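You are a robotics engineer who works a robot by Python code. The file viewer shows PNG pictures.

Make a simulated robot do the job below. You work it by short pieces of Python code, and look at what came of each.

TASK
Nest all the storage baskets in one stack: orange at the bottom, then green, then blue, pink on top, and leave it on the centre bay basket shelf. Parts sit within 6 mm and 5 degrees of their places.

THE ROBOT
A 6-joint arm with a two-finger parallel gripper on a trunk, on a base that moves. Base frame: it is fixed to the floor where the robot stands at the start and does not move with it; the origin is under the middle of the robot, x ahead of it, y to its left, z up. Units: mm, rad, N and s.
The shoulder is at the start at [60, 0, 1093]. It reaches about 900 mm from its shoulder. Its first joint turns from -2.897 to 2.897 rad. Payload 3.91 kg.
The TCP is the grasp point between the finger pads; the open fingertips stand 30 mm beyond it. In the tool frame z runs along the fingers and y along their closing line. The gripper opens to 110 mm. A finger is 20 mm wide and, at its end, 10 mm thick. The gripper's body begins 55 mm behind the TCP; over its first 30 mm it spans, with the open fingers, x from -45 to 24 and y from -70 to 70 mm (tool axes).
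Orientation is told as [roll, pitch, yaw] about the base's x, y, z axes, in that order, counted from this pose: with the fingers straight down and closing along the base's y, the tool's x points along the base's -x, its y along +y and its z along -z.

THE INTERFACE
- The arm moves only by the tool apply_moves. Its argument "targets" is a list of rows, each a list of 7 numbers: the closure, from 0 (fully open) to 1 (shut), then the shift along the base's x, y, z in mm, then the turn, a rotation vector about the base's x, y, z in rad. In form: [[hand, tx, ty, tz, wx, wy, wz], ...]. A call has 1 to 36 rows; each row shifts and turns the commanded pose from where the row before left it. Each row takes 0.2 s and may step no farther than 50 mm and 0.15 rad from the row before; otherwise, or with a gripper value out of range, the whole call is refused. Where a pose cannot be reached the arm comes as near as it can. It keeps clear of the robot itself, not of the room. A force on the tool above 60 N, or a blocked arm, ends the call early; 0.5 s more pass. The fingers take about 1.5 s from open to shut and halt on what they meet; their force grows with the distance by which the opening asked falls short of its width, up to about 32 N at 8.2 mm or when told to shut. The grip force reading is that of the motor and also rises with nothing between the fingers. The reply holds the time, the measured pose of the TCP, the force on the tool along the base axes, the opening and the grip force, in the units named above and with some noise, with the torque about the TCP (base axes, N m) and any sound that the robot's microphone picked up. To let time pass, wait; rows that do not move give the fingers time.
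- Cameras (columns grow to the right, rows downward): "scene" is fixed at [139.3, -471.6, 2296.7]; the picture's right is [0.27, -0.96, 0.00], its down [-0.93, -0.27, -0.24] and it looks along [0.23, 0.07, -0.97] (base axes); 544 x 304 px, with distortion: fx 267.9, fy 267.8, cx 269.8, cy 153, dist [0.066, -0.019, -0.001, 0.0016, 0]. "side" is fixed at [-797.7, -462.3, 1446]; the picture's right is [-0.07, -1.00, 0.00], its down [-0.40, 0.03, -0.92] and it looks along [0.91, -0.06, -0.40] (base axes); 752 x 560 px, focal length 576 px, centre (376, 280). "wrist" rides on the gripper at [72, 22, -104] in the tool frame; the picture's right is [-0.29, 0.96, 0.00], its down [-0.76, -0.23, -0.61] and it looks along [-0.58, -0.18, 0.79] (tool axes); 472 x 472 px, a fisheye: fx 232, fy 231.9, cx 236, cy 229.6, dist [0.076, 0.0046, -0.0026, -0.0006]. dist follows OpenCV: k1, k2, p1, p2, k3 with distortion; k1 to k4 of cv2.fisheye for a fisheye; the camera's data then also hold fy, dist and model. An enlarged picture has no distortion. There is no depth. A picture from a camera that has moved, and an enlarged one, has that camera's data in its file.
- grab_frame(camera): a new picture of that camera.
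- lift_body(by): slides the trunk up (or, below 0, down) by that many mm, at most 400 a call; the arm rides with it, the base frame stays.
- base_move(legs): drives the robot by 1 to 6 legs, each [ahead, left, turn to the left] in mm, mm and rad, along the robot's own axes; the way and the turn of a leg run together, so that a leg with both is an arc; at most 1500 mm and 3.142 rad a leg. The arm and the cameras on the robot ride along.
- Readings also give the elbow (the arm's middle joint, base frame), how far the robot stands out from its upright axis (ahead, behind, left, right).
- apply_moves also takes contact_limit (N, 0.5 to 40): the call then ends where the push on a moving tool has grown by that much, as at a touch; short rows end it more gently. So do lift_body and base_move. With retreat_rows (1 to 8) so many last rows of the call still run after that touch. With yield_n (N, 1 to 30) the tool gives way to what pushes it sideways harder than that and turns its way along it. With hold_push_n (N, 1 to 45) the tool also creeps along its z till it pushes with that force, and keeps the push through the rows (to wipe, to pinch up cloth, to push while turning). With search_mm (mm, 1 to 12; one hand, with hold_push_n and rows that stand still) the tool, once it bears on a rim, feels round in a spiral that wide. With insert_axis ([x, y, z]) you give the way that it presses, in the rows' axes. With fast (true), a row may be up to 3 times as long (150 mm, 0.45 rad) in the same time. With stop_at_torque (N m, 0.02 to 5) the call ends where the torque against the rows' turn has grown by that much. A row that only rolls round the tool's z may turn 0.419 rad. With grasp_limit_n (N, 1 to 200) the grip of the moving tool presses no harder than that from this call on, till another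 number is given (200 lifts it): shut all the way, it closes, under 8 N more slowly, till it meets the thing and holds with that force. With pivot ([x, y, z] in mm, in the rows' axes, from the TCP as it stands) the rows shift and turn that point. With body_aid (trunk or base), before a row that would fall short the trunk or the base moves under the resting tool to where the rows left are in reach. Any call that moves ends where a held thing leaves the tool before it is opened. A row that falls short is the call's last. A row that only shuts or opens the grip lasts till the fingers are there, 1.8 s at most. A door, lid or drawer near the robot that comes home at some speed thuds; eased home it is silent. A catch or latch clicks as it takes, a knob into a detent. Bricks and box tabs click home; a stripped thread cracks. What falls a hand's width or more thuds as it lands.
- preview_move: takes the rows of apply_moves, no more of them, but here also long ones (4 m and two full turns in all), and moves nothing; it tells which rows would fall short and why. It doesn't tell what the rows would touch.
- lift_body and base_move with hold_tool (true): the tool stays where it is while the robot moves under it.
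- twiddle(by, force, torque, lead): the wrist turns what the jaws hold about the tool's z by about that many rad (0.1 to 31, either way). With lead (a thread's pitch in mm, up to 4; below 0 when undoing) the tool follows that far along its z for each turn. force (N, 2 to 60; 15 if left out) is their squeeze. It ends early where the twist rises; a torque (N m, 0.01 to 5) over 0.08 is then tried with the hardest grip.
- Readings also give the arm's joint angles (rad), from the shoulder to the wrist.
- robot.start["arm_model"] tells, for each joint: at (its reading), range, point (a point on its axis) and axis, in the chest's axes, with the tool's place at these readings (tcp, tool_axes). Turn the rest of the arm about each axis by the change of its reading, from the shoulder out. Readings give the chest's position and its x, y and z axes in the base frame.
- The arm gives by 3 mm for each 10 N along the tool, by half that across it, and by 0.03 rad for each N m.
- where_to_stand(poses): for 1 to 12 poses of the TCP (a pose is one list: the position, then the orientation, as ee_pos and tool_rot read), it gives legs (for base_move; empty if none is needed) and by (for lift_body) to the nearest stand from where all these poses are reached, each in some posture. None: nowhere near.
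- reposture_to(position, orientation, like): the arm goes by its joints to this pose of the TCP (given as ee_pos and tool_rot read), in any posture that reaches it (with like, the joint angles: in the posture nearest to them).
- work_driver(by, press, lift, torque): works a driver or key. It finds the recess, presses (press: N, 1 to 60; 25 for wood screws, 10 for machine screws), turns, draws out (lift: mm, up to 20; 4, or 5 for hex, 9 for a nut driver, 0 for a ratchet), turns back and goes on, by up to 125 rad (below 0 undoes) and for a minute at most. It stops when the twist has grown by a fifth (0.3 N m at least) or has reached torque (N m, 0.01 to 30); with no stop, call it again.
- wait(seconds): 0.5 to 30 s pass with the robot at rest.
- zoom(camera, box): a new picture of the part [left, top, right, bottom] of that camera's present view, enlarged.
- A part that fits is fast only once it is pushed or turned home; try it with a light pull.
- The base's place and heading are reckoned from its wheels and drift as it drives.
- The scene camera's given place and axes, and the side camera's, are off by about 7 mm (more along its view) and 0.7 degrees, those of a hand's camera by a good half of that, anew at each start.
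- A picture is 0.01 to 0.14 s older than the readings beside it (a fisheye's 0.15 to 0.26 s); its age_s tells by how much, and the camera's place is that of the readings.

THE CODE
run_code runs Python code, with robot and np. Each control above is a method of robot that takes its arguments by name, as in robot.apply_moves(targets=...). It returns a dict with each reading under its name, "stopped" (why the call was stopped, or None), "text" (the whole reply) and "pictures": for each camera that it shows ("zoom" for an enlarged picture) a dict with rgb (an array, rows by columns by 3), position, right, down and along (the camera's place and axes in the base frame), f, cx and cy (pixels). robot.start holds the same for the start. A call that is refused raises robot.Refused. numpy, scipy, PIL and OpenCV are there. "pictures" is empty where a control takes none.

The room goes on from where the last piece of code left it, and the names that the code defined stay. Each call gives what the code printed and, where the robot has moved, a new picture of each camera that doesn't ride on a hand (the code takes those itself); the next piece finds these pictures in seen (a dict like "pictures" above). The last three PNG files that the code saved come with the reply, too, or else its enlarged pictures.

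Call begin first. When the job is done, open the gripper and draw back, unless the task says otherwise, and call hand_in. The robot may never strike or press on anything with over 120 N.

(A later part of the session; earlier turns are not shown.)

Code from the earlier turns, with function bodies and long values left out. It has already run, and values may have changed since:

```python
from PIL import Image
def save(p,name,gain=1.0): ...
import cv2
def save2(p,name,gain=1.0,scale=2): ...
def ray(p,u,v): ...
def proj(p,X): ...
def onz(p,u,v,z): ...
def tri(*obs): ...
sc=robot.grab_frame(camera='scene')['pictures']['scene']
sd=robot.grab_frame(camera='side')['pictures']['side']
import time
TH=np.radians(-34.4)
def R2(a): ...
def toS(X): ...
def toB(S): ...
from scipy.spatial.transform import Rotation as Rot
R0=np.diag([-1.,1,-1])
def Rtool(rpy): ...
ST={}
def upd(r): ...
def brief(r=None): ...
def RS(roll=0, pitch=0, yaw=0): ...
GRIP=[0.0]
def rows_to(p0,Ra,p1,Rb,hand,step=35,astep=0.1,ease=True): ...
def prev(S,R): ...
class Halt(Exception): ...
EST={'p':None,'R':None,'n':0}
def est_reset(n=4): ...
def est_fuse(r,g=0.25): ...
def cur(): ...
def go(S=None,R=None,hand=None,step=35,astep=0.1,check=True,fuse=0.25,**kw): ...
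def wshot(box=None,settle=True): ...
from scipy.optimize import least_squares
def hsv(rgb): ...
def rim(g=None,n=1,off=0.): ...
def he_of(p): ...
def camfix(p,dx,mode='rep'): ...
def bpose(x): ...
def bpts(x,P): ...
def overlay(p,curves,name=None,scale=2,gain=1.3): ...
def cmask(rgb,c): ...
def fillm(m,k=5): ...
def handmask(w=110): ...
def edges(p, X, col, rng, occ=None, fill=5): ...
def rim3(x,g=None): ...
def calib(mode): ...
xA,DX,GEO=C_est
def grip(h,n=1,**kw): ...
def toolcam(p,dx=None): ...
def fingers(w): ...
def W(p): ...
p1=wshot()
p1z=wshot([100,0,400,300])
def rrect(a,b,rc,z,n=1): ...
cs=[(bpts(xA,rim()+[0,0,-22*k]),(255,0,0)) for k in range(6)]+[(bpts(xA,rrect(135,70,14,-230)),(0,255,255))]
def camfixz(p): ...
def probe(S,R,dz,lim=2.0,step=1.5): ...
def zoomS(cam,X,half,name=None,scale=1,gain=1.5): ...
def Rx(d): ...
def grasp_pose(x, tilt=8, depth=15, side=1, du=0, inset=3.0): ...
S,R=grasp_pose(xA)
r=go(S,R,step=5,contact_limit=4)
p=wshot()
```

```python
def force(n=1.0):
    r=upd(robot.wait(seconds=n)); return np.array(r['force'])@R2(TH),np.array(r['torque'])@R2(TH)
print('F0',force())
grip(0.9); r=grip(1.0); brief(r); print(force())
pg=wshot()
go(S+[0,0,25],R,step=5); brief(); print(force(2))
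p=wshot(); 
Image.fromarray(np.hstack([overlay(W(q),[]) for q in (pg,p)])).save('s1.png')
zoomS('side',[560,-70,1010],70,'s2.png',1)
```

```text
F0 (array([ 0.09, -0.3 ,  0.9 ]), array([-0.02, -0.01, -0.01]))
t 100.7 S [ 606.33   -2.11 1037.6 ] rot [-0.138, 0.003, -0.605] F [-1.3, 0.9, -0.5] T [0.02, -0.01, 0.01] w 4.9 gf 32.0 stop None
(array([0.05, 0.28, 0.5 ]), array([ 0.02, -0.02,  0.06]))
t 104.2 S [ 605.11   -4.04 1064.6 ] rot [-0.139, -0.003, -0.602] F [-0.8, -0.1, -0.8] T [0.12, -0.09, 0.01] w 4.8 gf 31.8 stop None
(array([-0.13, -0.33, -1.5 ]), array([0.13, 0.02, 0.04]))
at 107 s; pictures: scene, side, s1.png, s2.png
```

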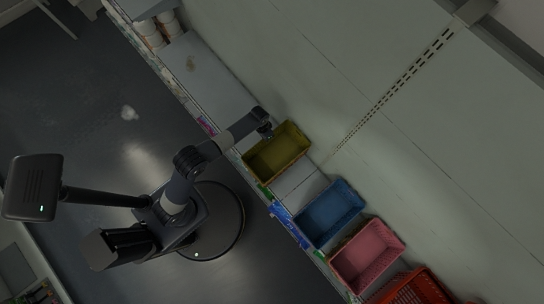

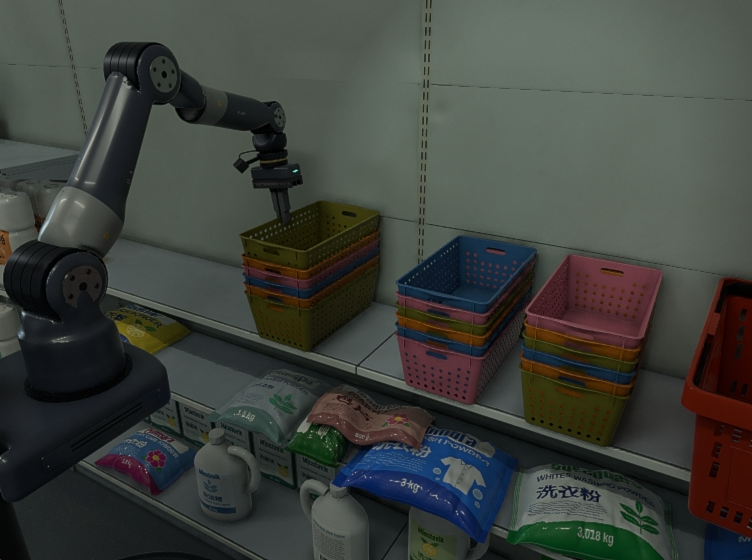

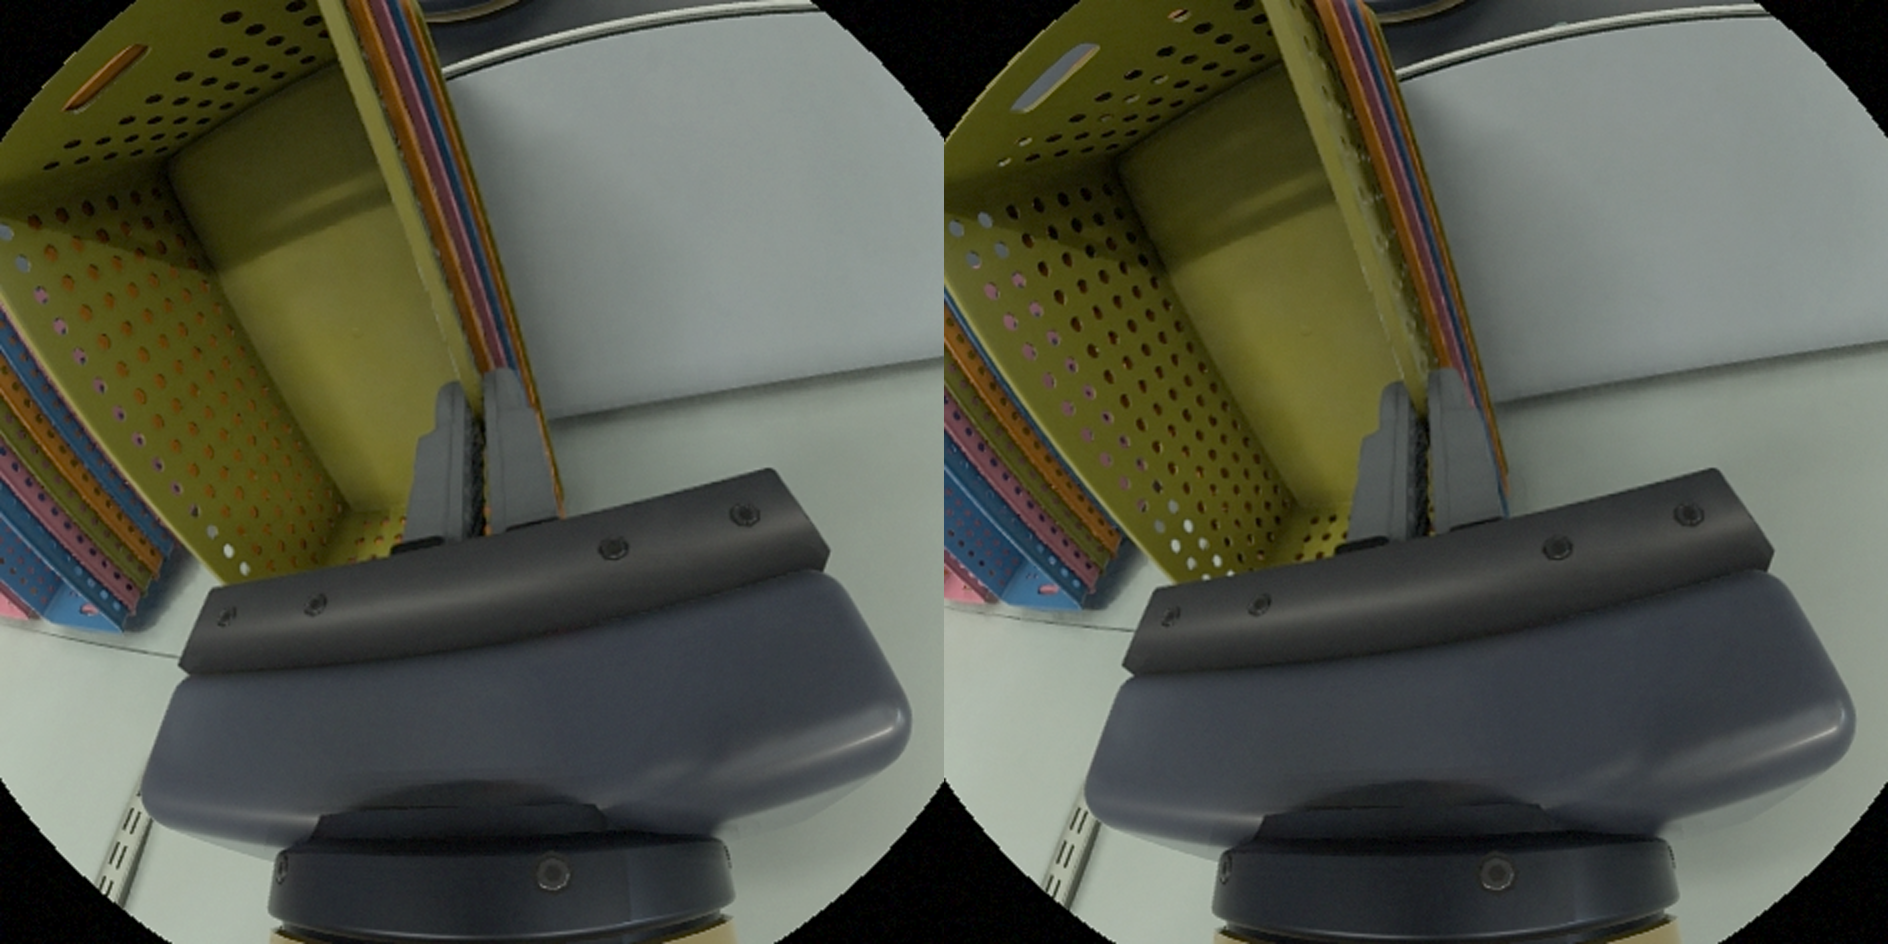

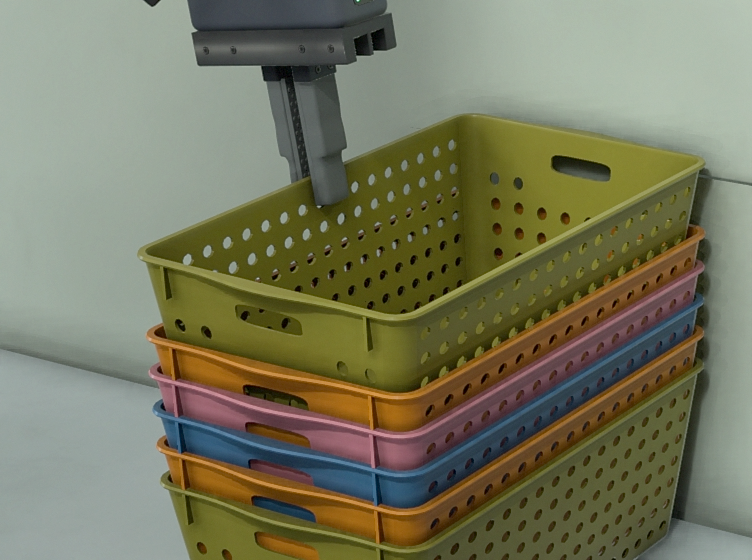

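```python
go(S+[-2,0,70],R,step=12); 
go(S+[-10,0,140],R,step=15); brief(); print(force(1))
p=wshot(); z1=zoomS('side',[560,-70,1100],80,'s2.png',1)
robot.wait(seconds=15)
p2=wshot(); print(force(1))
Image.fromarray(np.hstack([overlay(W(q),[]) for q in (p,p2)])).save('s1.png')
z2=zoomS('side',[560,-70,1100],80,'s3.png',1)
```

```text
t 110.1 S [ 595.4    -4.38 1178.5 ] rot [-0.139, -0.003, -0.602] F [1.0, -0.4, -0.9] T [0.11, -0.02, 0.02] w 4.8 gf 32.2 stop None
(array([ 0.74,  0.87, -1.6 ]), array([0.09, 0.03, 0.04]))
(array([-0.33,  0.13, -1.1 ]), array([ 0.11, -0.04,  0.03]))
at 128 s; pictures: scene, side, s2.png, s1.png, s3.png
```

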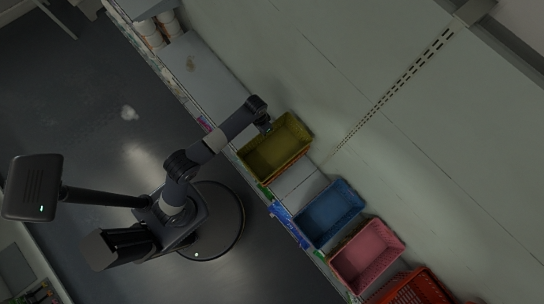

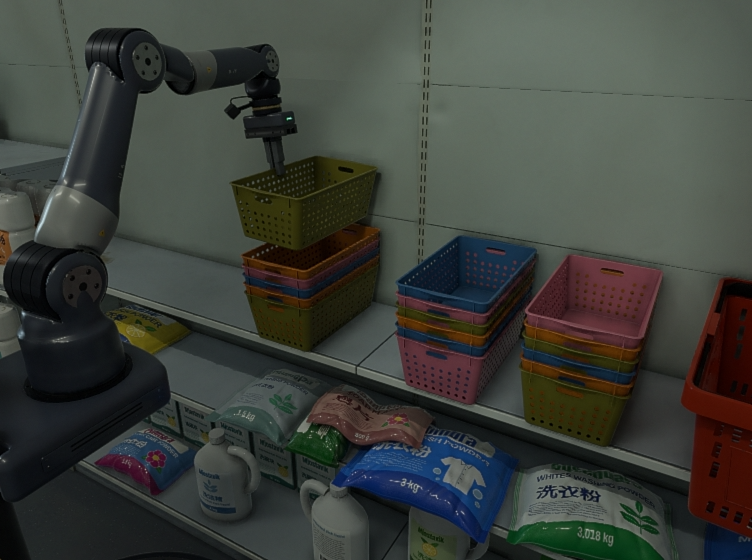

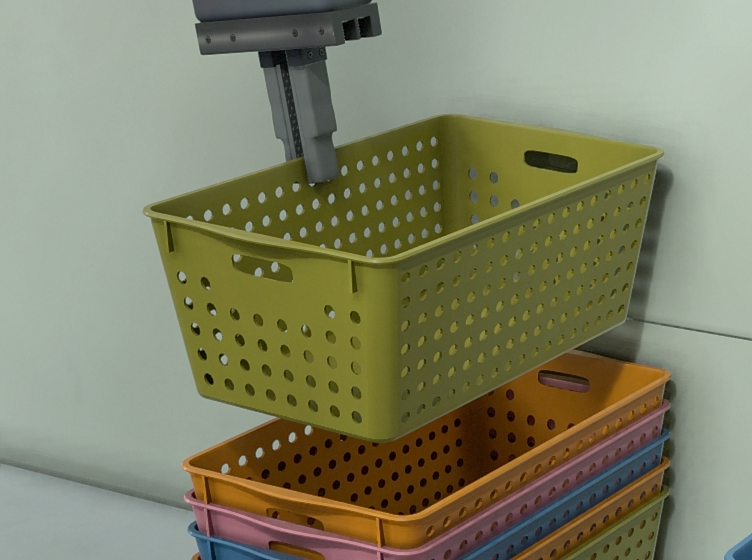

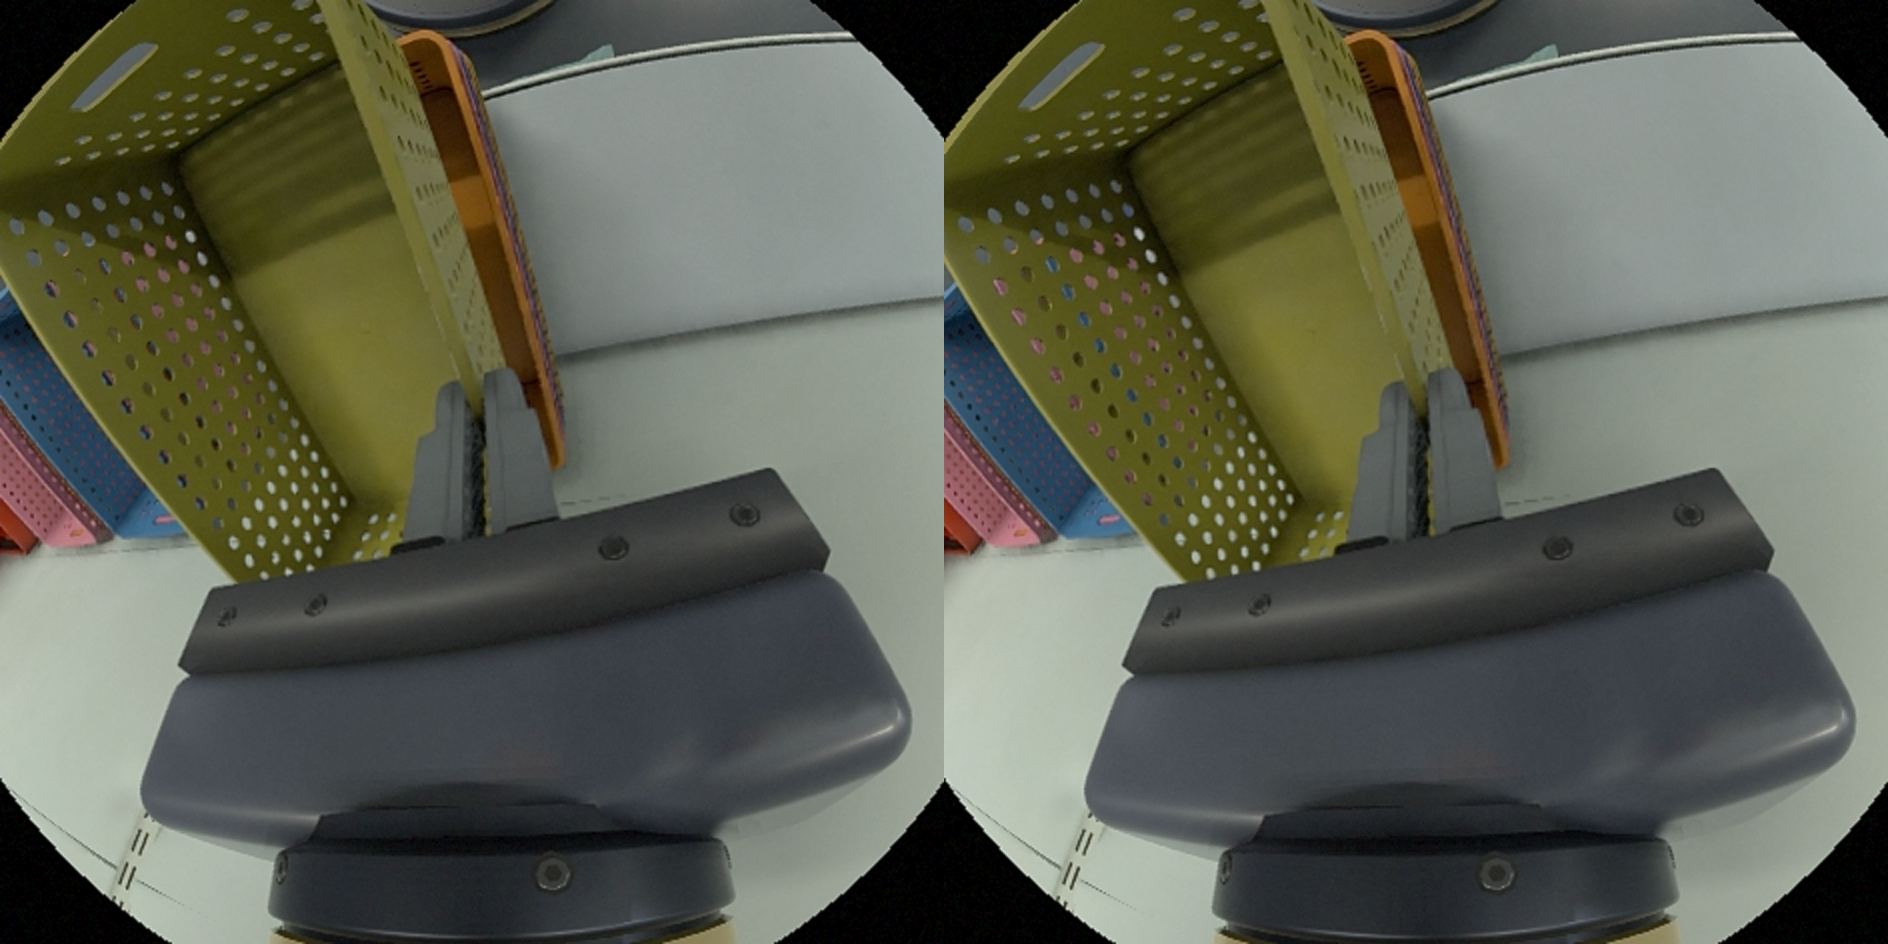

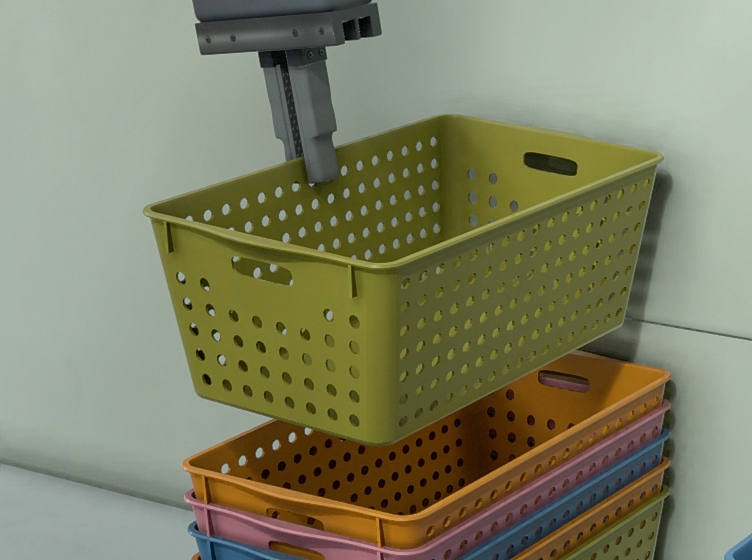

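```python
import heapq,itertools
GOAL='O'*5+'G'*5+'B'*4+'P'*4; RK={c:i for i,c in enumerate('OGBP')}
VS=[-712,-468,-92,190,510]; NM='CBATF'
def hfun(st,k):
    h=0
    for s in st:
        mn=9
        for c in s:
            h+=2 if RK[c]>mn else 1
            mn=min(mn,RK[c])
    return h
def okC(st,lvl): return len(st[1])<=lvl+1
def plan(st0,k0,first=None):
    cnt=itertools.count(); pq=[(0,0,next(cnt),st0,k0,[])]; best={}
    while pq:
        f,g,_,st,k,path=heapq.heappop(pq); g=-g
        if k==18: return path
        if best.get((st,k),1e9)<=g: continue
        best[(st,k)]=g
        for i in range(4):
            if not st[i] or (not path and first is not None and i!=first): continue
            if i==0 and not okC(st,len(st[0])): continue
            c=st[i][-1]
            for j in range(5):
                if j==i: continue
                n=list(st); n[i]=n[i][:-1]; k2=k
                if j==4:
                    if GOAL[k]!=c: continue
                    k2+=1
                else:
                    if len(n[j])>=7: continue
                    n[j]+=c
                    if j==0 and not okC(n,len(n[0])): continue
                n=tuple(n); g2=g+1+(0 if j==4 else 0.01*abs(VS[i]-VS[j])/300+ (0.03*(VS[i]-VS[j])/300 if VS[j]<VS[i] else 0))
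                heapq.heappush(pq,(g2+hfun(n,k2),-g2,next(cnt),n,k2,path+[(NM[i],NM[j],c)]))
t0=time.time()
PL=plan(('GOBGOP','PBOGPB','GOBPOG',''),0,first=2); print(len(PL),time.time()-t0)
st=dict(zip(NM,('GOBGOP','PBOGPB','GOBPOG','','')))
for a,b,c in PL:
    st[a]=st[a][:-1]; st[b]+=c; print(a,b,c,st)
```

```text
29 0.05770254135131836
A B G {'C': 'GOBGOP', 'B': 'PBOGPBG', 'A': 'GOBPO', 'T': '', 'F': ''}
A F O {'C': 'GOBGOP', 'B': 'PBOGPBG', 'A': 'GOBP', 'T': '', 'F': 'O'}
A T P {'C': 'GOBGOP', 'B': 'PBOGPBG', 'A': 'GOB', 'T': 'P', 'F': 'O'}
C T P {'C': 'GOBGO', 'B': 'PBOGPBG', 'A': 'GOB', 'T': 'PP', 'F': 'O'}
A T B {'C': 'GOBGO', 'B': 'PBOGPBG', 'A': 'GO', 'T': 'PPB', 'F': 'O'}
A F O {'C': 'GOBGO', 'B': 'PBOGPBG', 'A': 'G', 'T': 'PPB', 'F': 'OO'}
B A G {'C': 'GOBGO', 'B': 'PBOGPB', 'A': 'GG', 'T': 'PPB', 'F': 'OO'}
C F O {'C': 'GOBG', 'B': 'PBOGPB', 'A': 'GG', 'T': 'PPB', 'F': 'OOO'}
B T B {'C': 'GOBG', 'B': 'PBOGP', 'A': 'GG', 'T': 'PPBB', 'F': 'OOO'}
B T P {'C': 'GOBG', 'B': 'PBOG', 'A': 'GG', 'T': 'PPBBP', 'F': 'OOO'}
B A G {'C': 'GOBG', 'B': 'PBO', 'A': 'GGG', 'T': 'PPBBP', 'F': 'OOO'}
B F O {'C': 'GOBG', 'B': 'PB', 'A': 'GGG', 'T': 'PPBBP', 'F': 'OOOO'}
C B G {'C': 'GOB', 'B': 'PBG', 'A': 'GGG', 'T': 'PPBBP', 'F': 'OOOO'}
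C T B {'C': 'GO', 'B': 'PBG', 'A': 'GGG', 'T': 'PPBBPB', 'F': 'OOOO'}
C F O {'C': 'G', 'B': 'PBG', 'A': 'GGG', 'T': 'PPBBPB', 'F': 'OOOOO'}
B F G {'C': 'G', 'B': 'PB', 'A': 'GGG', 'T': 'PPBBPB', 'F': 'OOOOOG'}
C F G {'C': '', 'B': 'PB', 'A': 'GGG', 'T': 'PPBBPB', 'F': 'OOOOOGG'}
A F G {'C': '', 'B': 'PB', 'A': 'GG', 'T': 'PPBBPB', 'F': 'OOOOOGGG'}
A F G {'C': '', 'B': 'PB', 'A': 'G', 'T': 'PPBBPB', 'F': 'OOOOOGGGG'}
A F G {'C': '', 'B': 'PB', 'A': '', 'T': 'PPBBPB', 'F': 'OOOOOGGGGG'}
B F B {'C': '', 'B': 'P', 'A': '', 'T': 'PPBBPB', 'F': 'OOOOOGGGGGB'}
T F B {'C': '', 'B': 'P', 'A': '', 'T': 'PPBBP', 'F': 'OOOOOGGGGGBB'}
T A P {'C': '', 'B': 'P', 'A': 'P', 'T': 'PPBB', 'F': 'OOOOOGGGGGBB'}
T F B {'C': '', 'B': 'P', 'A': 'P', 'T': 'PPB', 'F': 'OOOOOGGGGGBBB'}
T F B {'C': '', 'B': 'P', 'A': 'P', 'T': 'PP', 'F': 'OOOOOGGGGGBBBB'}
B F P {'C': '', 'B': '', 'A': 'P', 'T': 'PP', 'F': 'OOOOOGGGGGBBBBP'}
A F P {'C': '', 'B': '', 'A': '', 'T': 'PP', 'F': 'OOOOOGGGGGBBBBPP'}
T F P {'C': '', 'B': '', 'A': '', 'T': 'P', 'F': 'OOOOOGGGGGBBBBPPP'}
T F P {'C': '', 'B': '', 'A': '', 'T': '', 'F': 'OOOOOGGGGGBBBBPPPP'}
at 128 s; pictures: none, as the robot has not moved
```

```python
ORG=np.zeros(3)
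def toS(X): return (np.array(X)-ORG)@R2(TH)
def toB(S): return np.array(S)@R2(TH).T+ORG
HB=118.; PITCH=21.5; Z6=1022.
def ztop(n): return Z6+(n-6)*PITCH
MAP={'A':np.array([604.8,-92.4,0.]),'B':np.array([606.,-469,0.]),'C':np.array([610.,-711,0.]),'T':np.array([600.,190,0.]),'F':np.array([600.,510,0.])}
STK=dict(C='GOBGOP',B='PBOGPB',A='GOBPO',T='',F='')
def xstack(k,n=None):
    n=len(STK[k]) if n is None else n
    m=MAP[k]; return np.array([m[0],m[1],ztop(n),0,0,m[2]])
def held_pose(ang,h):
    # basket pose in tool frame; ang=(sag, pitch) deg about the grip point
    Rg=h['R']; t=h['t']; piv=np.array([0,GEO['b']-3,1.0])
    Rd=Rot.from_euler('xy',ang,degrees=True).as_matrix()
    return Rg@Rd, t+Rg@(piv-Rd@piv)
def make_held(x,S,R,col):
    Rb,tb=bpose(x); return dict(R=R.T@Rb,t=R.T@(tb-toB(S)),col=col,ang=np.zeros(2))
def fit_held(p,h):
    q=toolcam(p); occ=handmask(p['w']); P=rim(n=2); Po=rim(n=2,off=1.); sel=(P[:,1]<-GEO['b']+0.5); P=P[sel];Po=Po[sel]; Pt=P+[1,0,0]
    ang=h['ang'].copy()
    for rng in (14,5,2.5):
        Rr,tt=held_pose(ang,h); i,m,n=edges(q,tuple(A@Rr.T+tt for A in(P,Po,Pt)),h['col'],rng,occ,fill=9)
        if len(i)<12: return None,len(i),99
        def res(a):
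            Rr,tt=held_pose(a,h); return np.r_[((proj(q,P[i]@Rr.T+tt)-m)*n).sum(1),a[1]*0.5]
        ang=least_squares(res,ang,loss='cauchy',f_scale=0.7).x
    return ang,len(i),float(np.sqrt(np.mean(res(ang)[:-1]**2)))
def held_mask(p,h):
    q=toolcam(p); Rr,tt=held_pose(h['ang'],h); m=np.zeros((472,472),np.uint8)
    top=rim(off=3.); bot=rrect(139,74,14,-HB); 
    for f in np.linspace(0,1,9):
        uv=proj(q,(top*(1-f)+bot*f)@Rr.T+tt); cv2.fillPoly(m,[np.round(uv).astype(np.int32)],1)
    return cv2.dilate(m,np.ones((7,7),np.uint8))
def fit_stack(p,x0,col,h=None,free=(0,1,2,5),rngs=(16,7,3,2),zsig=None):
    q=W(p); occ=handmask(p['w'])
    if h is not None: occ=occ|held_mask(p,h)
    x=np.array(x0,float); free=list(free)
    for rng in rngs:
        i,m,n=edges(q,rim3(x),col,rng,occ)
        if len(i)<15: return None,len(i),99
        P=rim()[i]
        def res(v):
            y=x.copy(); y[free]=v
            r=((proj(q,bpts(y,P))-m)*n).sum(1)
            return r if zsig is None else np.r_[r,(y[2]-x0[2])/zsig]
        x[free]=least_squares(res,x[free],loss='soft_l1' if rng>5 else 'cauchy',f_scale=0.7).x
    r=res(x[free])[:len(i)]
    p['dbg']=(x.copy(),m)
    return x,len(i),float(np.sqrt(np.mean(r**2)))
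HELD=make_held(xA,S,R,'G')
for q in (pg,p,p2): 
    t0=time.time(); print(fit_held(q,HELD),time.time()-t0)
HELD['ang']=fit_held(p2,HELD)[0]
Rr,tt=held_pose(HELD['ang'],HELD)
a=overlay(toolcam(p2),[(rim(n=2)@Rr.T+tt,(255,0,0)),(rrect(135,70,14,-HB)@Rr.T+tt,(0,255,255))])
print(fit_stack(p2,xstack('A'),'O',HELD))
b=overlay(W(p2),[(bpts(p2['dbg'][0],rim()),(255,0,0)),(p2['dbg'][1],(0,255,255))])
mm=cv2.resize(held_mask(p2,HELD)|handmask(5),None,fx=2,fy=2,interpolation=0)>0; b[mm]=b[mm]//2
Image.fromarray(np.hstack([a,b])).save('s1.png')
```

```text
(array([-0.88, -0.66]), 46, 0.48182326503481854) 0.039642333984375
(array([ 1.61, -0.26]), 51, 0.6720963468351147) 0.03822827339172363
(array([ 2.51, -0.3 ]), 53, 0.6639374344662996) 0.03824043273925781
(array([597.97, -95.28, 970.54,   0.  ,   0.  ,   0.28]), 36, 0.334502882740099)
at 128 s; pictures: s1.png
```

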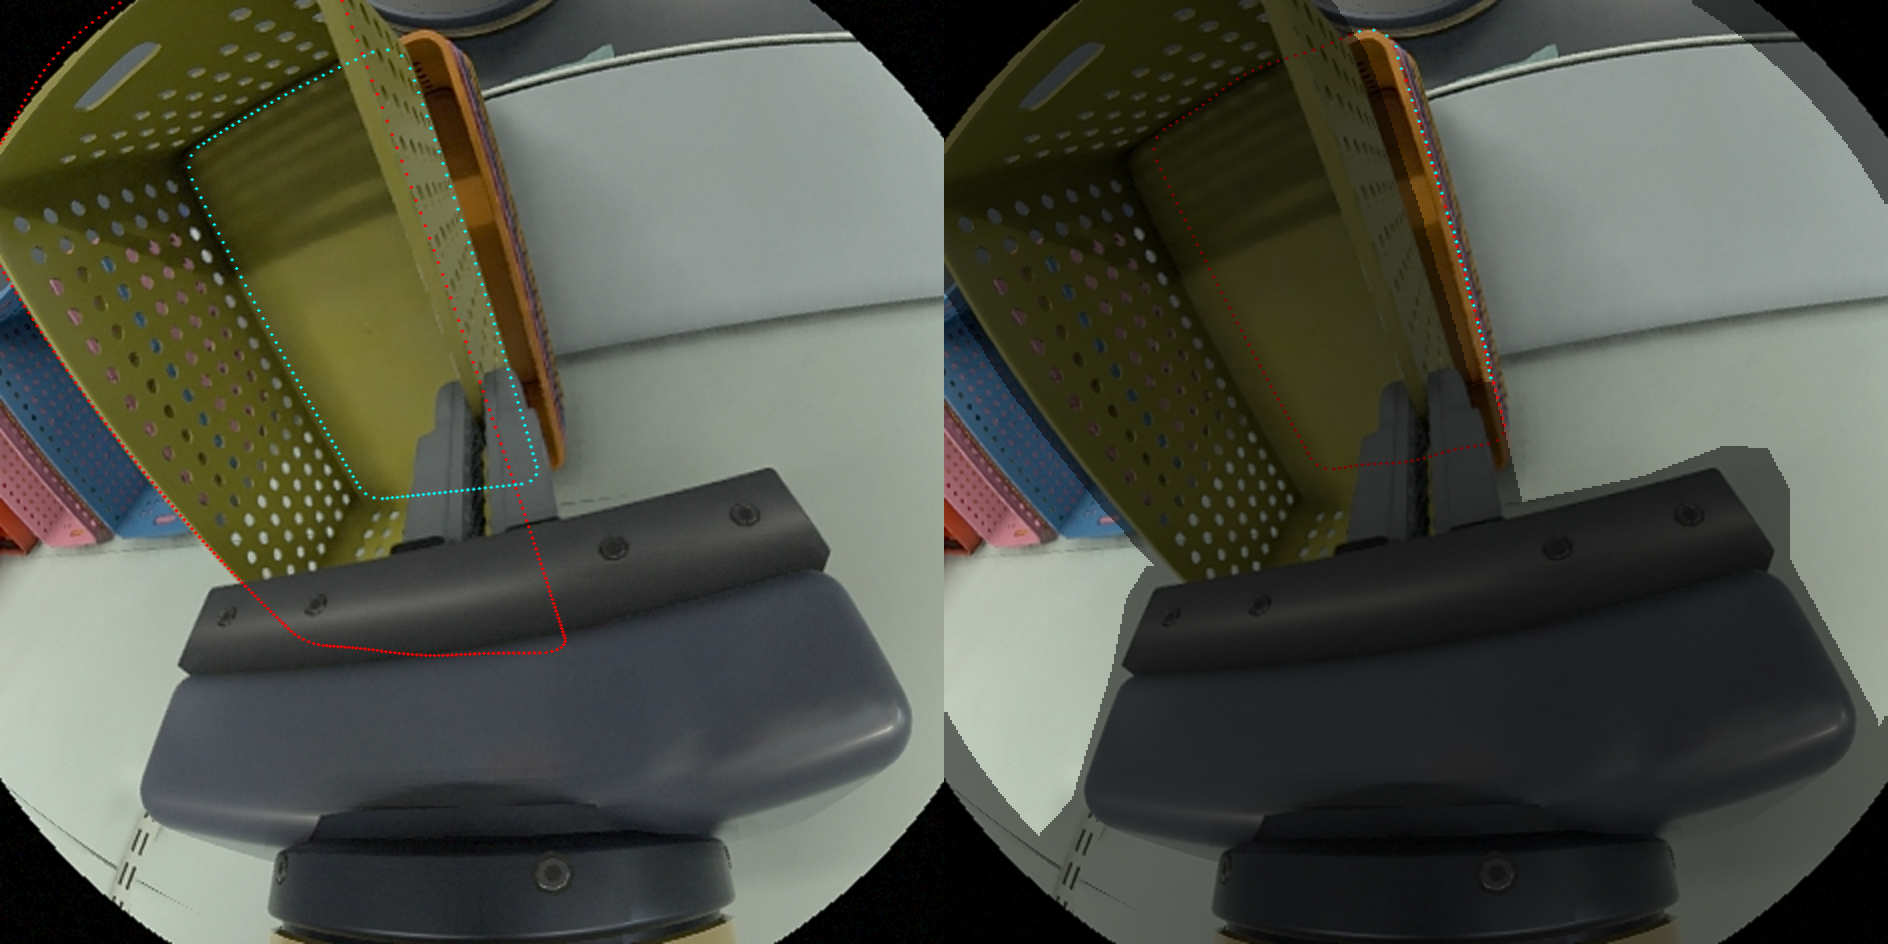

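```python
HELD['ang0']=np.array([-0.8,-0.6])
def true_held(h): return held_pose(h['ang']-h['ang0'],h)
def tool_for(x,h):
    Rr,tt=true_held(h); Rb,tb=bpose(x); Rt=Rb@Rr.T
    return toS(tb-Rt@tt),Rt
def base_now():
    x,y,hd=ST['robot x, y, heading']; s=toS([x,y,0]); return s[0],s[1],hd-TH
def base_to(u,v):
    bu,bv,bh=base_now(); d=R2(-bh)@np.array([u-bu,v-bv,0])
    pS=toS(EST['p'])
    if pS[0]+max(0,u-bu)>562:
        go([560-max(0,u-bu),pS[1],pS[2]])
    legs=[[float(d[0]),float(d[1]),0.0]]
    if abs(bh)>0.012: legs.append([0.,0.,float(-bh)])
    r=upd(robot.base_move(legs=legs))
    if r['stopped']: raise Halt(r['text'])
    est_reset(1); return r
def refresh_held(p):
    a,n,e=fit_held(p,HELD)
    if a is None or e>1.5: raise Halt(f'held fit bad {a} {n} {e}')
    HELD['ang']=a; return np.round(a-HELD['ang0'],2),n,round(e,2)
x=xstack('A'); x[0]=590; x[2]=1195
go(*tool_for(x,HELD))
r=upd(robot.lift_body(by=45)); est_reset(1); brief()
r=base_to(50,-200); print(r['text']); print(base_now())
x=xstack('B'); x[:3]+=[-20,-85,118+45]
go(*tool_for(x,HELD)); p=wshot(); print(refresh_held(p))
print(fit_stack(p,xstack('B'),'B',HELD,zsig=1.0))
overlay(W(p),[(bpts(p['dbg'][0],rim()),(255,0,0)),(p['dbg'][1],(0,255,255))],'s1.png')
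```

```text
t 130.3 S [ 589.3    -1.66 1255.2 ] rot [-0.194, -0.012, -0.602] F [-0.2, -0.8, -1.8] T [0.07, -0.07, -0.03] w 4.9 gf 32.1 stop None
time: 133.8
ee_pos: [347.9, -481.6, 1256.2]
tool_rot: [-0.194, -0.012, -0.602]
force: [-0.5, -0.3, -0.6]
torque: [0.1, -0.06, 0.04]
width: 5.1
gripper_force: 31.7
joint angles: [-0.084, 0.398, 0.0, 1.164, -0.194, 1.585, 0.084]
elbow: [76.9, -281.4, 1486.8]
trunk travel left (down, up): [-577.0, 13.0]
robot x, y, heading: [-71.7, -193.4, -0.603]
stands out: [556.0, 296.0, 296.0, 296.0]
chest position: [-72.3, -191.9, 1136.5]
chest axes: [[0.8252, -0.5649, -0.0007], [0.5649, 0.8252, -0.0004], [0.0008, -0.0001, 1.0]]
(np.float64(50.103980635829224), np.float64(-200.08508471259034), np.float64(-0.002606737313950669))
Traceback (most recent call last):
  File "code22", line 28, in <module>
    go(*tool_for(x,HELD)); p=wshot(); print(refresh_held(p))
                                            ~~~~~~~~~~~~^^^
  File "code22", line 21, in refresh_held
    if a is None or e>1.5: raise Halt(f'held fit bad {a} {n} {e}')
                           ^^^^^^^^^^^^^^^^^^^^^^^^^^^^^^^^^^^^^^^
Halt: held fit bad None 1 99
at 138 s; pictures: scene, side
```

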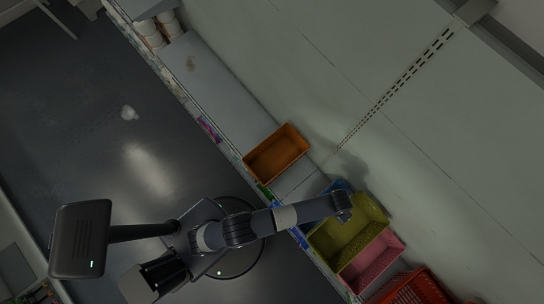

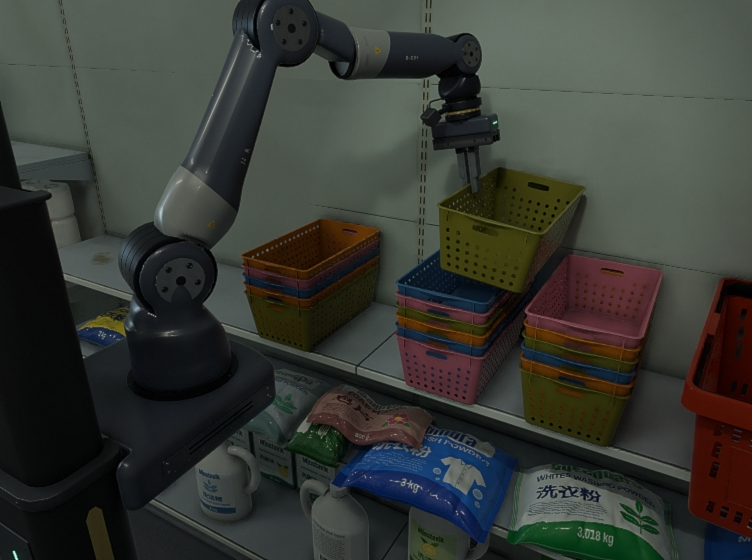

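```python
brief()
Rr,tt=held_pose(HELD['ang'],HELD)
a=overlay(toolcam(p),[(rim(n=2)@Rr.T+tt,(255,0,0)),(rrect(135,70,14,-HB)@Rr.T+tt,(0,255,255))])
b=cv2.resize(cmask(p['rgb'],'G').astype(np.uint8)*255,None,fx=2,fy=2)[...,None].repeat(3,2)
Image.fromarray(np.hstack([a,b])).save('s1.png')
for s in (4,7,10,13):
    h=dict(HELD); h['ang']=np.array([s,0.]); print(s,fit_held(p,h))
```

```text
t 137.9 S [ 586.   -465.55 1201.2 ] rot [-0.192, -0.012, -0.602] F [-0.7, -0.1, -0.5] T [0.1, -0.06, 0.05] w 5.1 gf 31.9 stop None
4 (array([ 8.69, -0.99]), 66, 0.5987690752626746)
7 (array([ 8.69, -0.99]), 66, 0.5976066910831681)
10 (array([ 8.69, -0.99]), 66, 0.5964913833840433)
13 (array([ 8.69, -0.99]), 66, 0.5920590161636793)
at 138 s; pictures: s1.png
```

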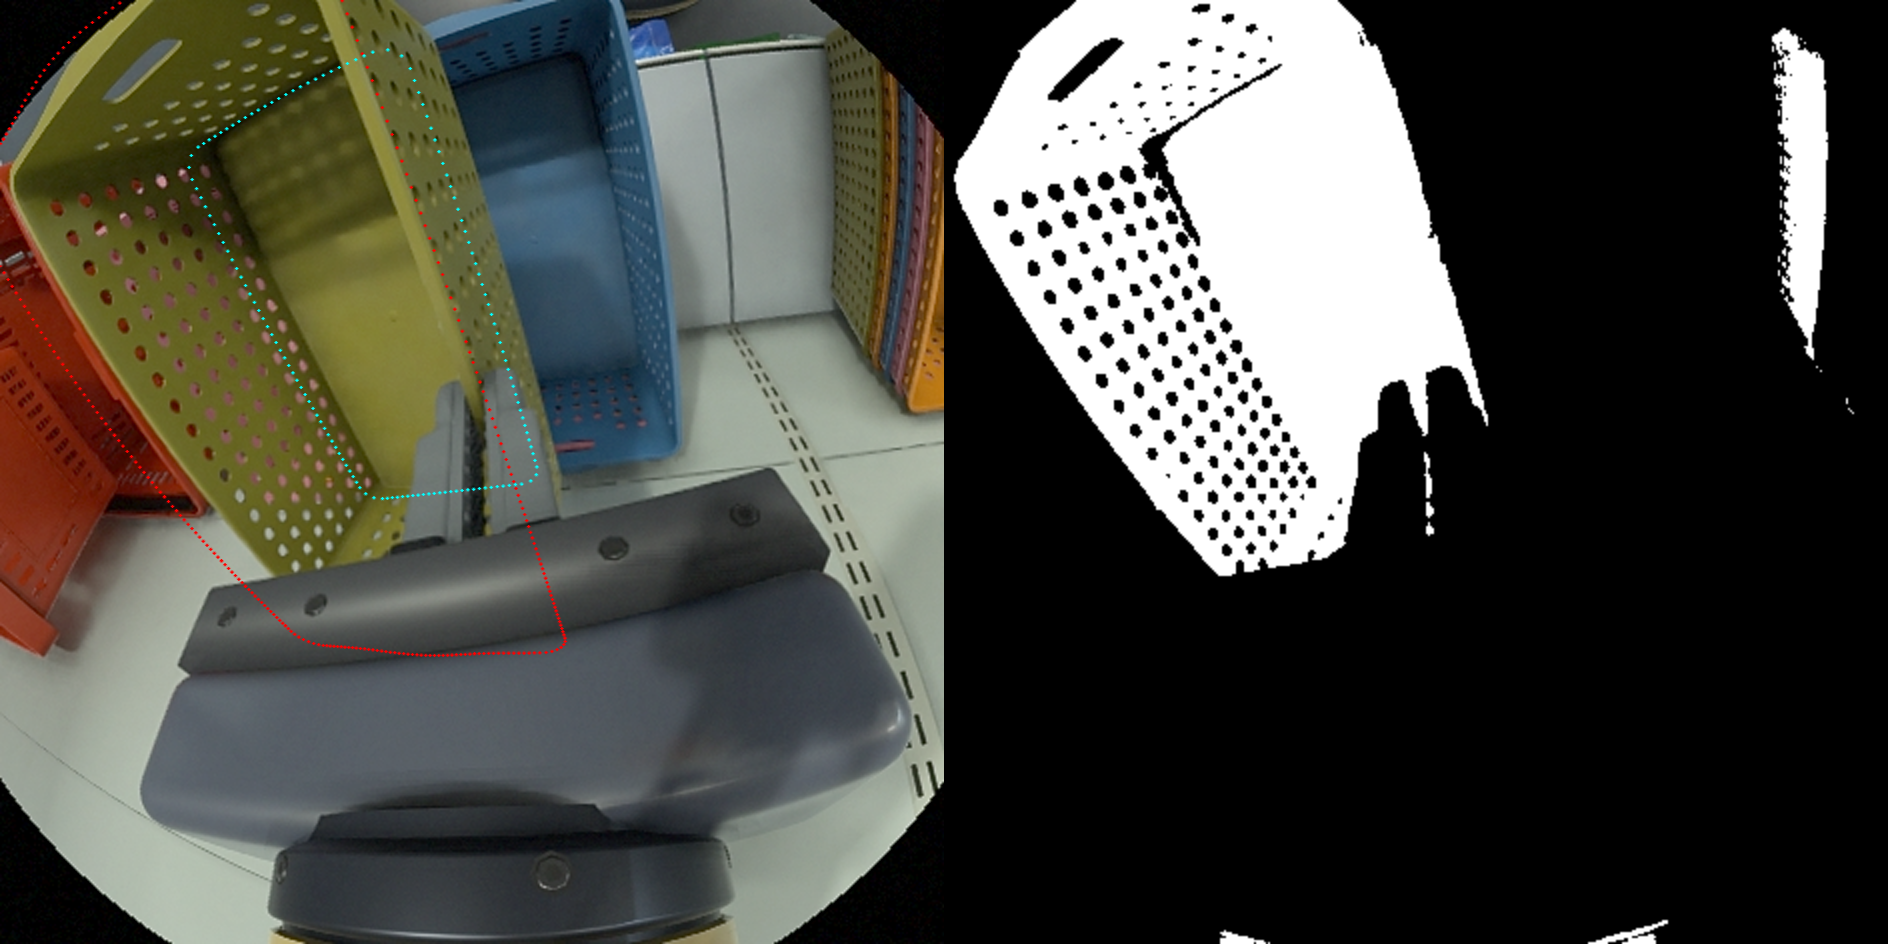

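```python
zs=zoomS('side',[586,-500,1150],65,'s2.png',2)
p=wshot(settle=False)
HELD['ang']=np.array([8.,-.6]); print(refresh_held(p))
print(fit_stack(p,xstack('B'),'B',HELD,zsig=1.0))
Rr,tt=held_pose(HELD['ang'],HELD)
a=overlay(toolcam(p),[(rim(n=2)@Rr.T+tt,(255,0,0)),(rrect(135,70,14,-HB)@Rr.T+tt,(0,255,255))])
b=overlay(W(p),[(bpts(p['dbg'][0],rim()),(255,0,0)),(p['dbg'][1],(0,255,255))])
Image.fromarray(np.hstack([a,b])).save('s1.png')
```

```text
(array([ 9.49, -0.35]), 66, 0.53)
(array([ 600.09, -472.3 , 1020.04,    0.  ,    0.  ,    0.05]), 59, 0.5778188615907746)
at 138 s; pictures: s2.png, s1.png
```

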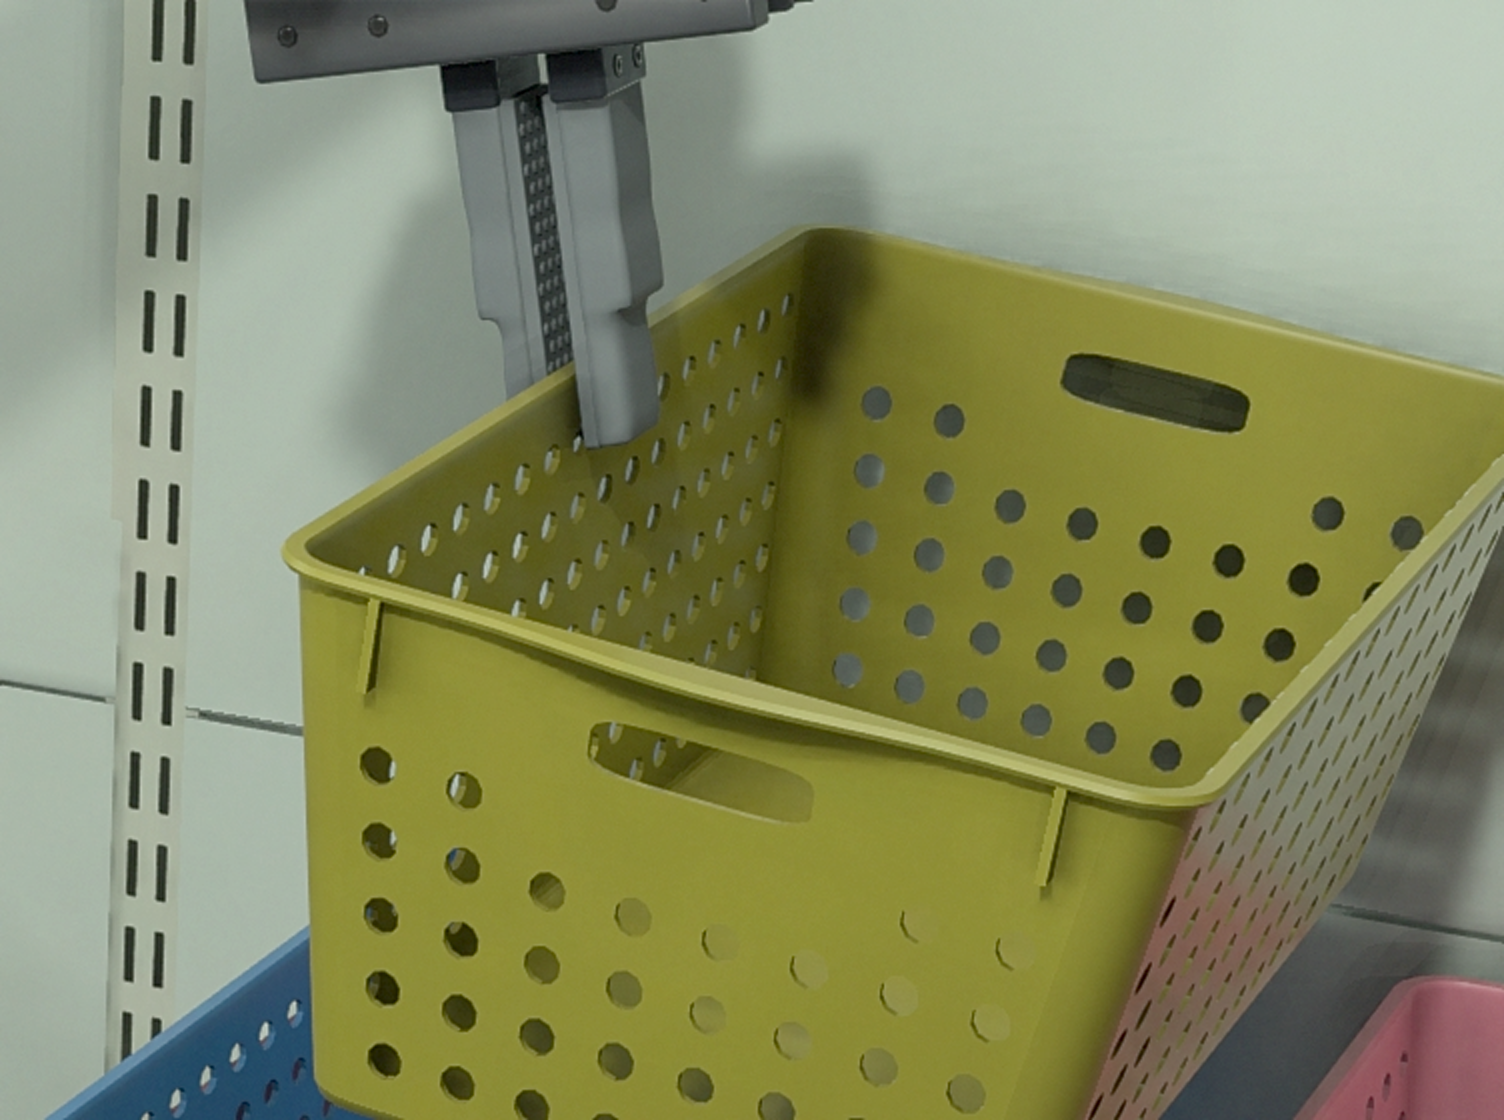

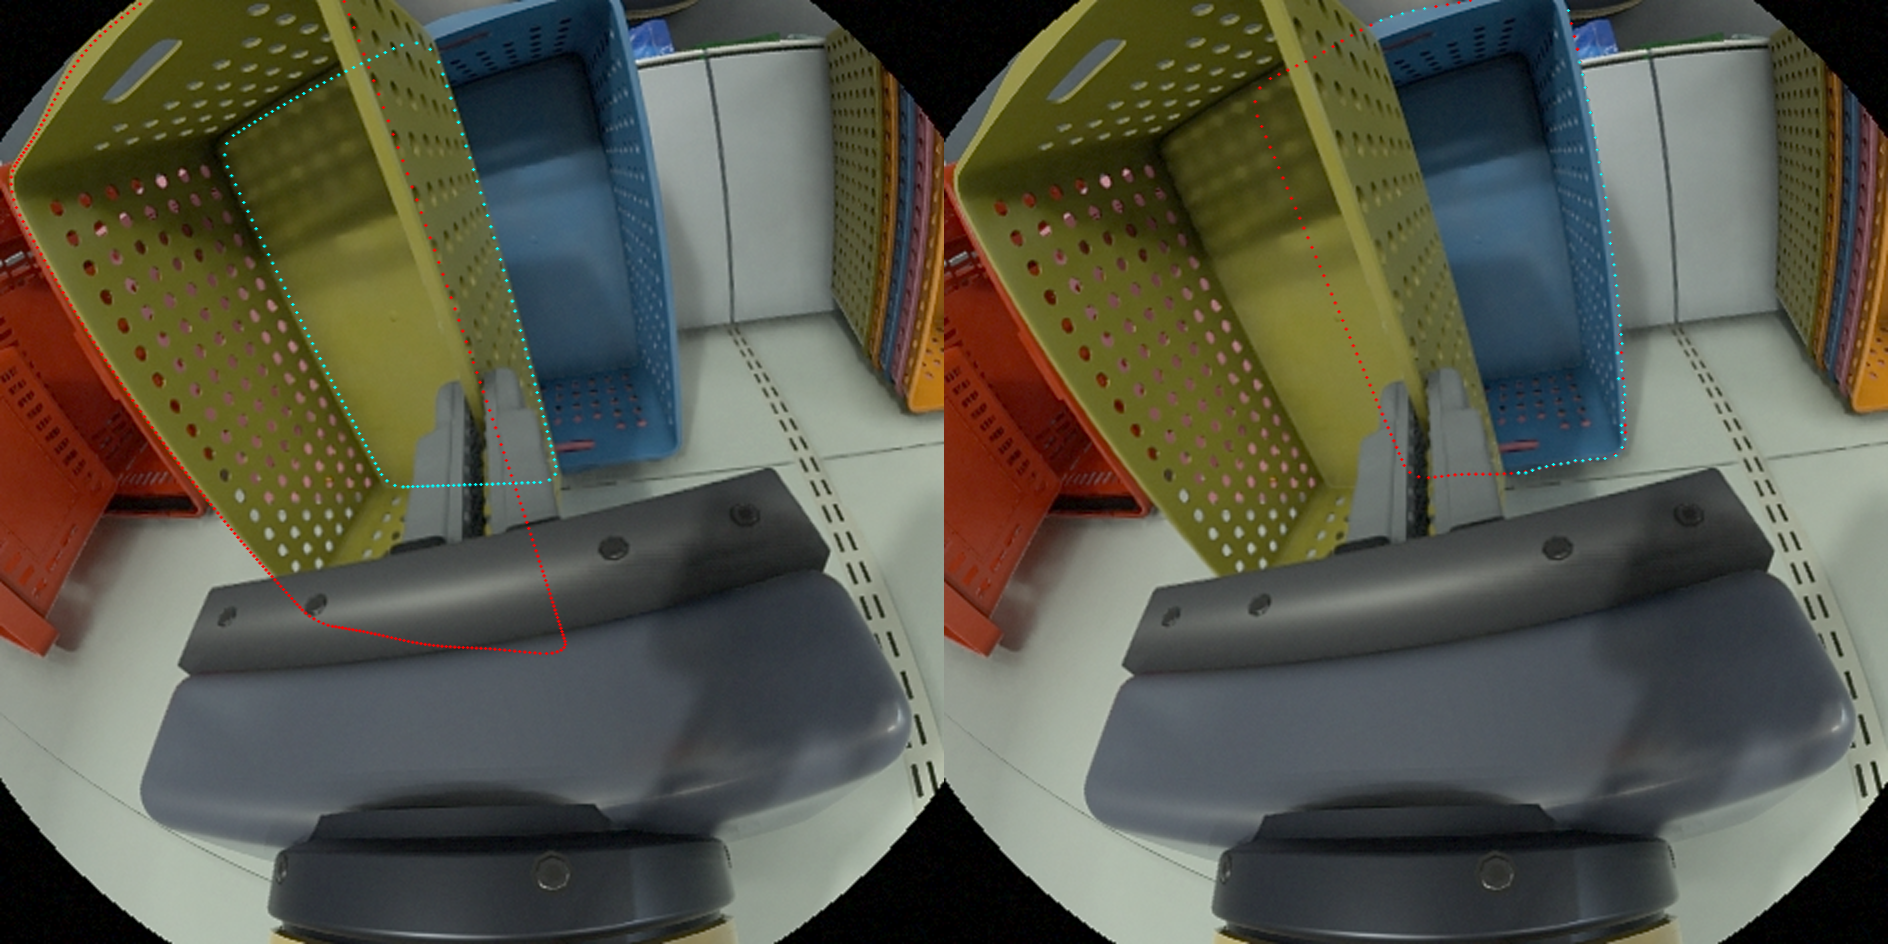

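```python
MAP['T'][1]=205; MAP['F'][1]=535
def refresh_held(p):
    best=None
    for s in (HELD['ang'][0],8.5,3.,13.):
        h=dict(HELD); h['ang']=np.array([s,HELD['ang'][1]]); a,n,e=fit_held(p,h)
        if a is not None and e<1.2 and (best is None or n>best[1]+5): best=(a,n,e)
        if best and best[1]>=40: break
    if best is None: raise Halt('held fit bad')
    a,n,e=best; HELD['ang']=a; return np.round(a-HELD['ang0'],2),n,round(e,2)
xt=p['dbg'][0].copy(); xt[2]=(xt[2]+ztop(6))/2
seat=xt+[0,0,PITCH,0,0,0]
go(*tool_for(seat+[0,0,HB-PITCH+18,0,0,0],HELD),step=20,astep=0.04)
p=wshot(); print(refresh_held(p))
zoomS('side',[600,-480,1060],85,'s1.png',1)
r=go(*tool_for(seat+[0,0,30,0,0,0],HELD),step=5,contact_limit=3); brief(r)
p=wshot(); print(refresh_held(p)); save2(p,'s3.png',1.2,1)
zoomS('side',[600,-480,1040],70,'s2.png',1)
```

```text
(array([11.3,  0. ]), 68, 0.38)
t 144.3 S [ 599.96 -380.61 1087.3 ] rot [-0.335, -0.002, -0.594] F [0.2, 0.5, -0.9] T [0.08, -0.06, -0.01] w 5.1 gf 31.5 stop None
(array([11.85,  0.36]), 69, 0.42)
at 145 s; pictures: scene, side, s1.png, s3.png, s2.png
```

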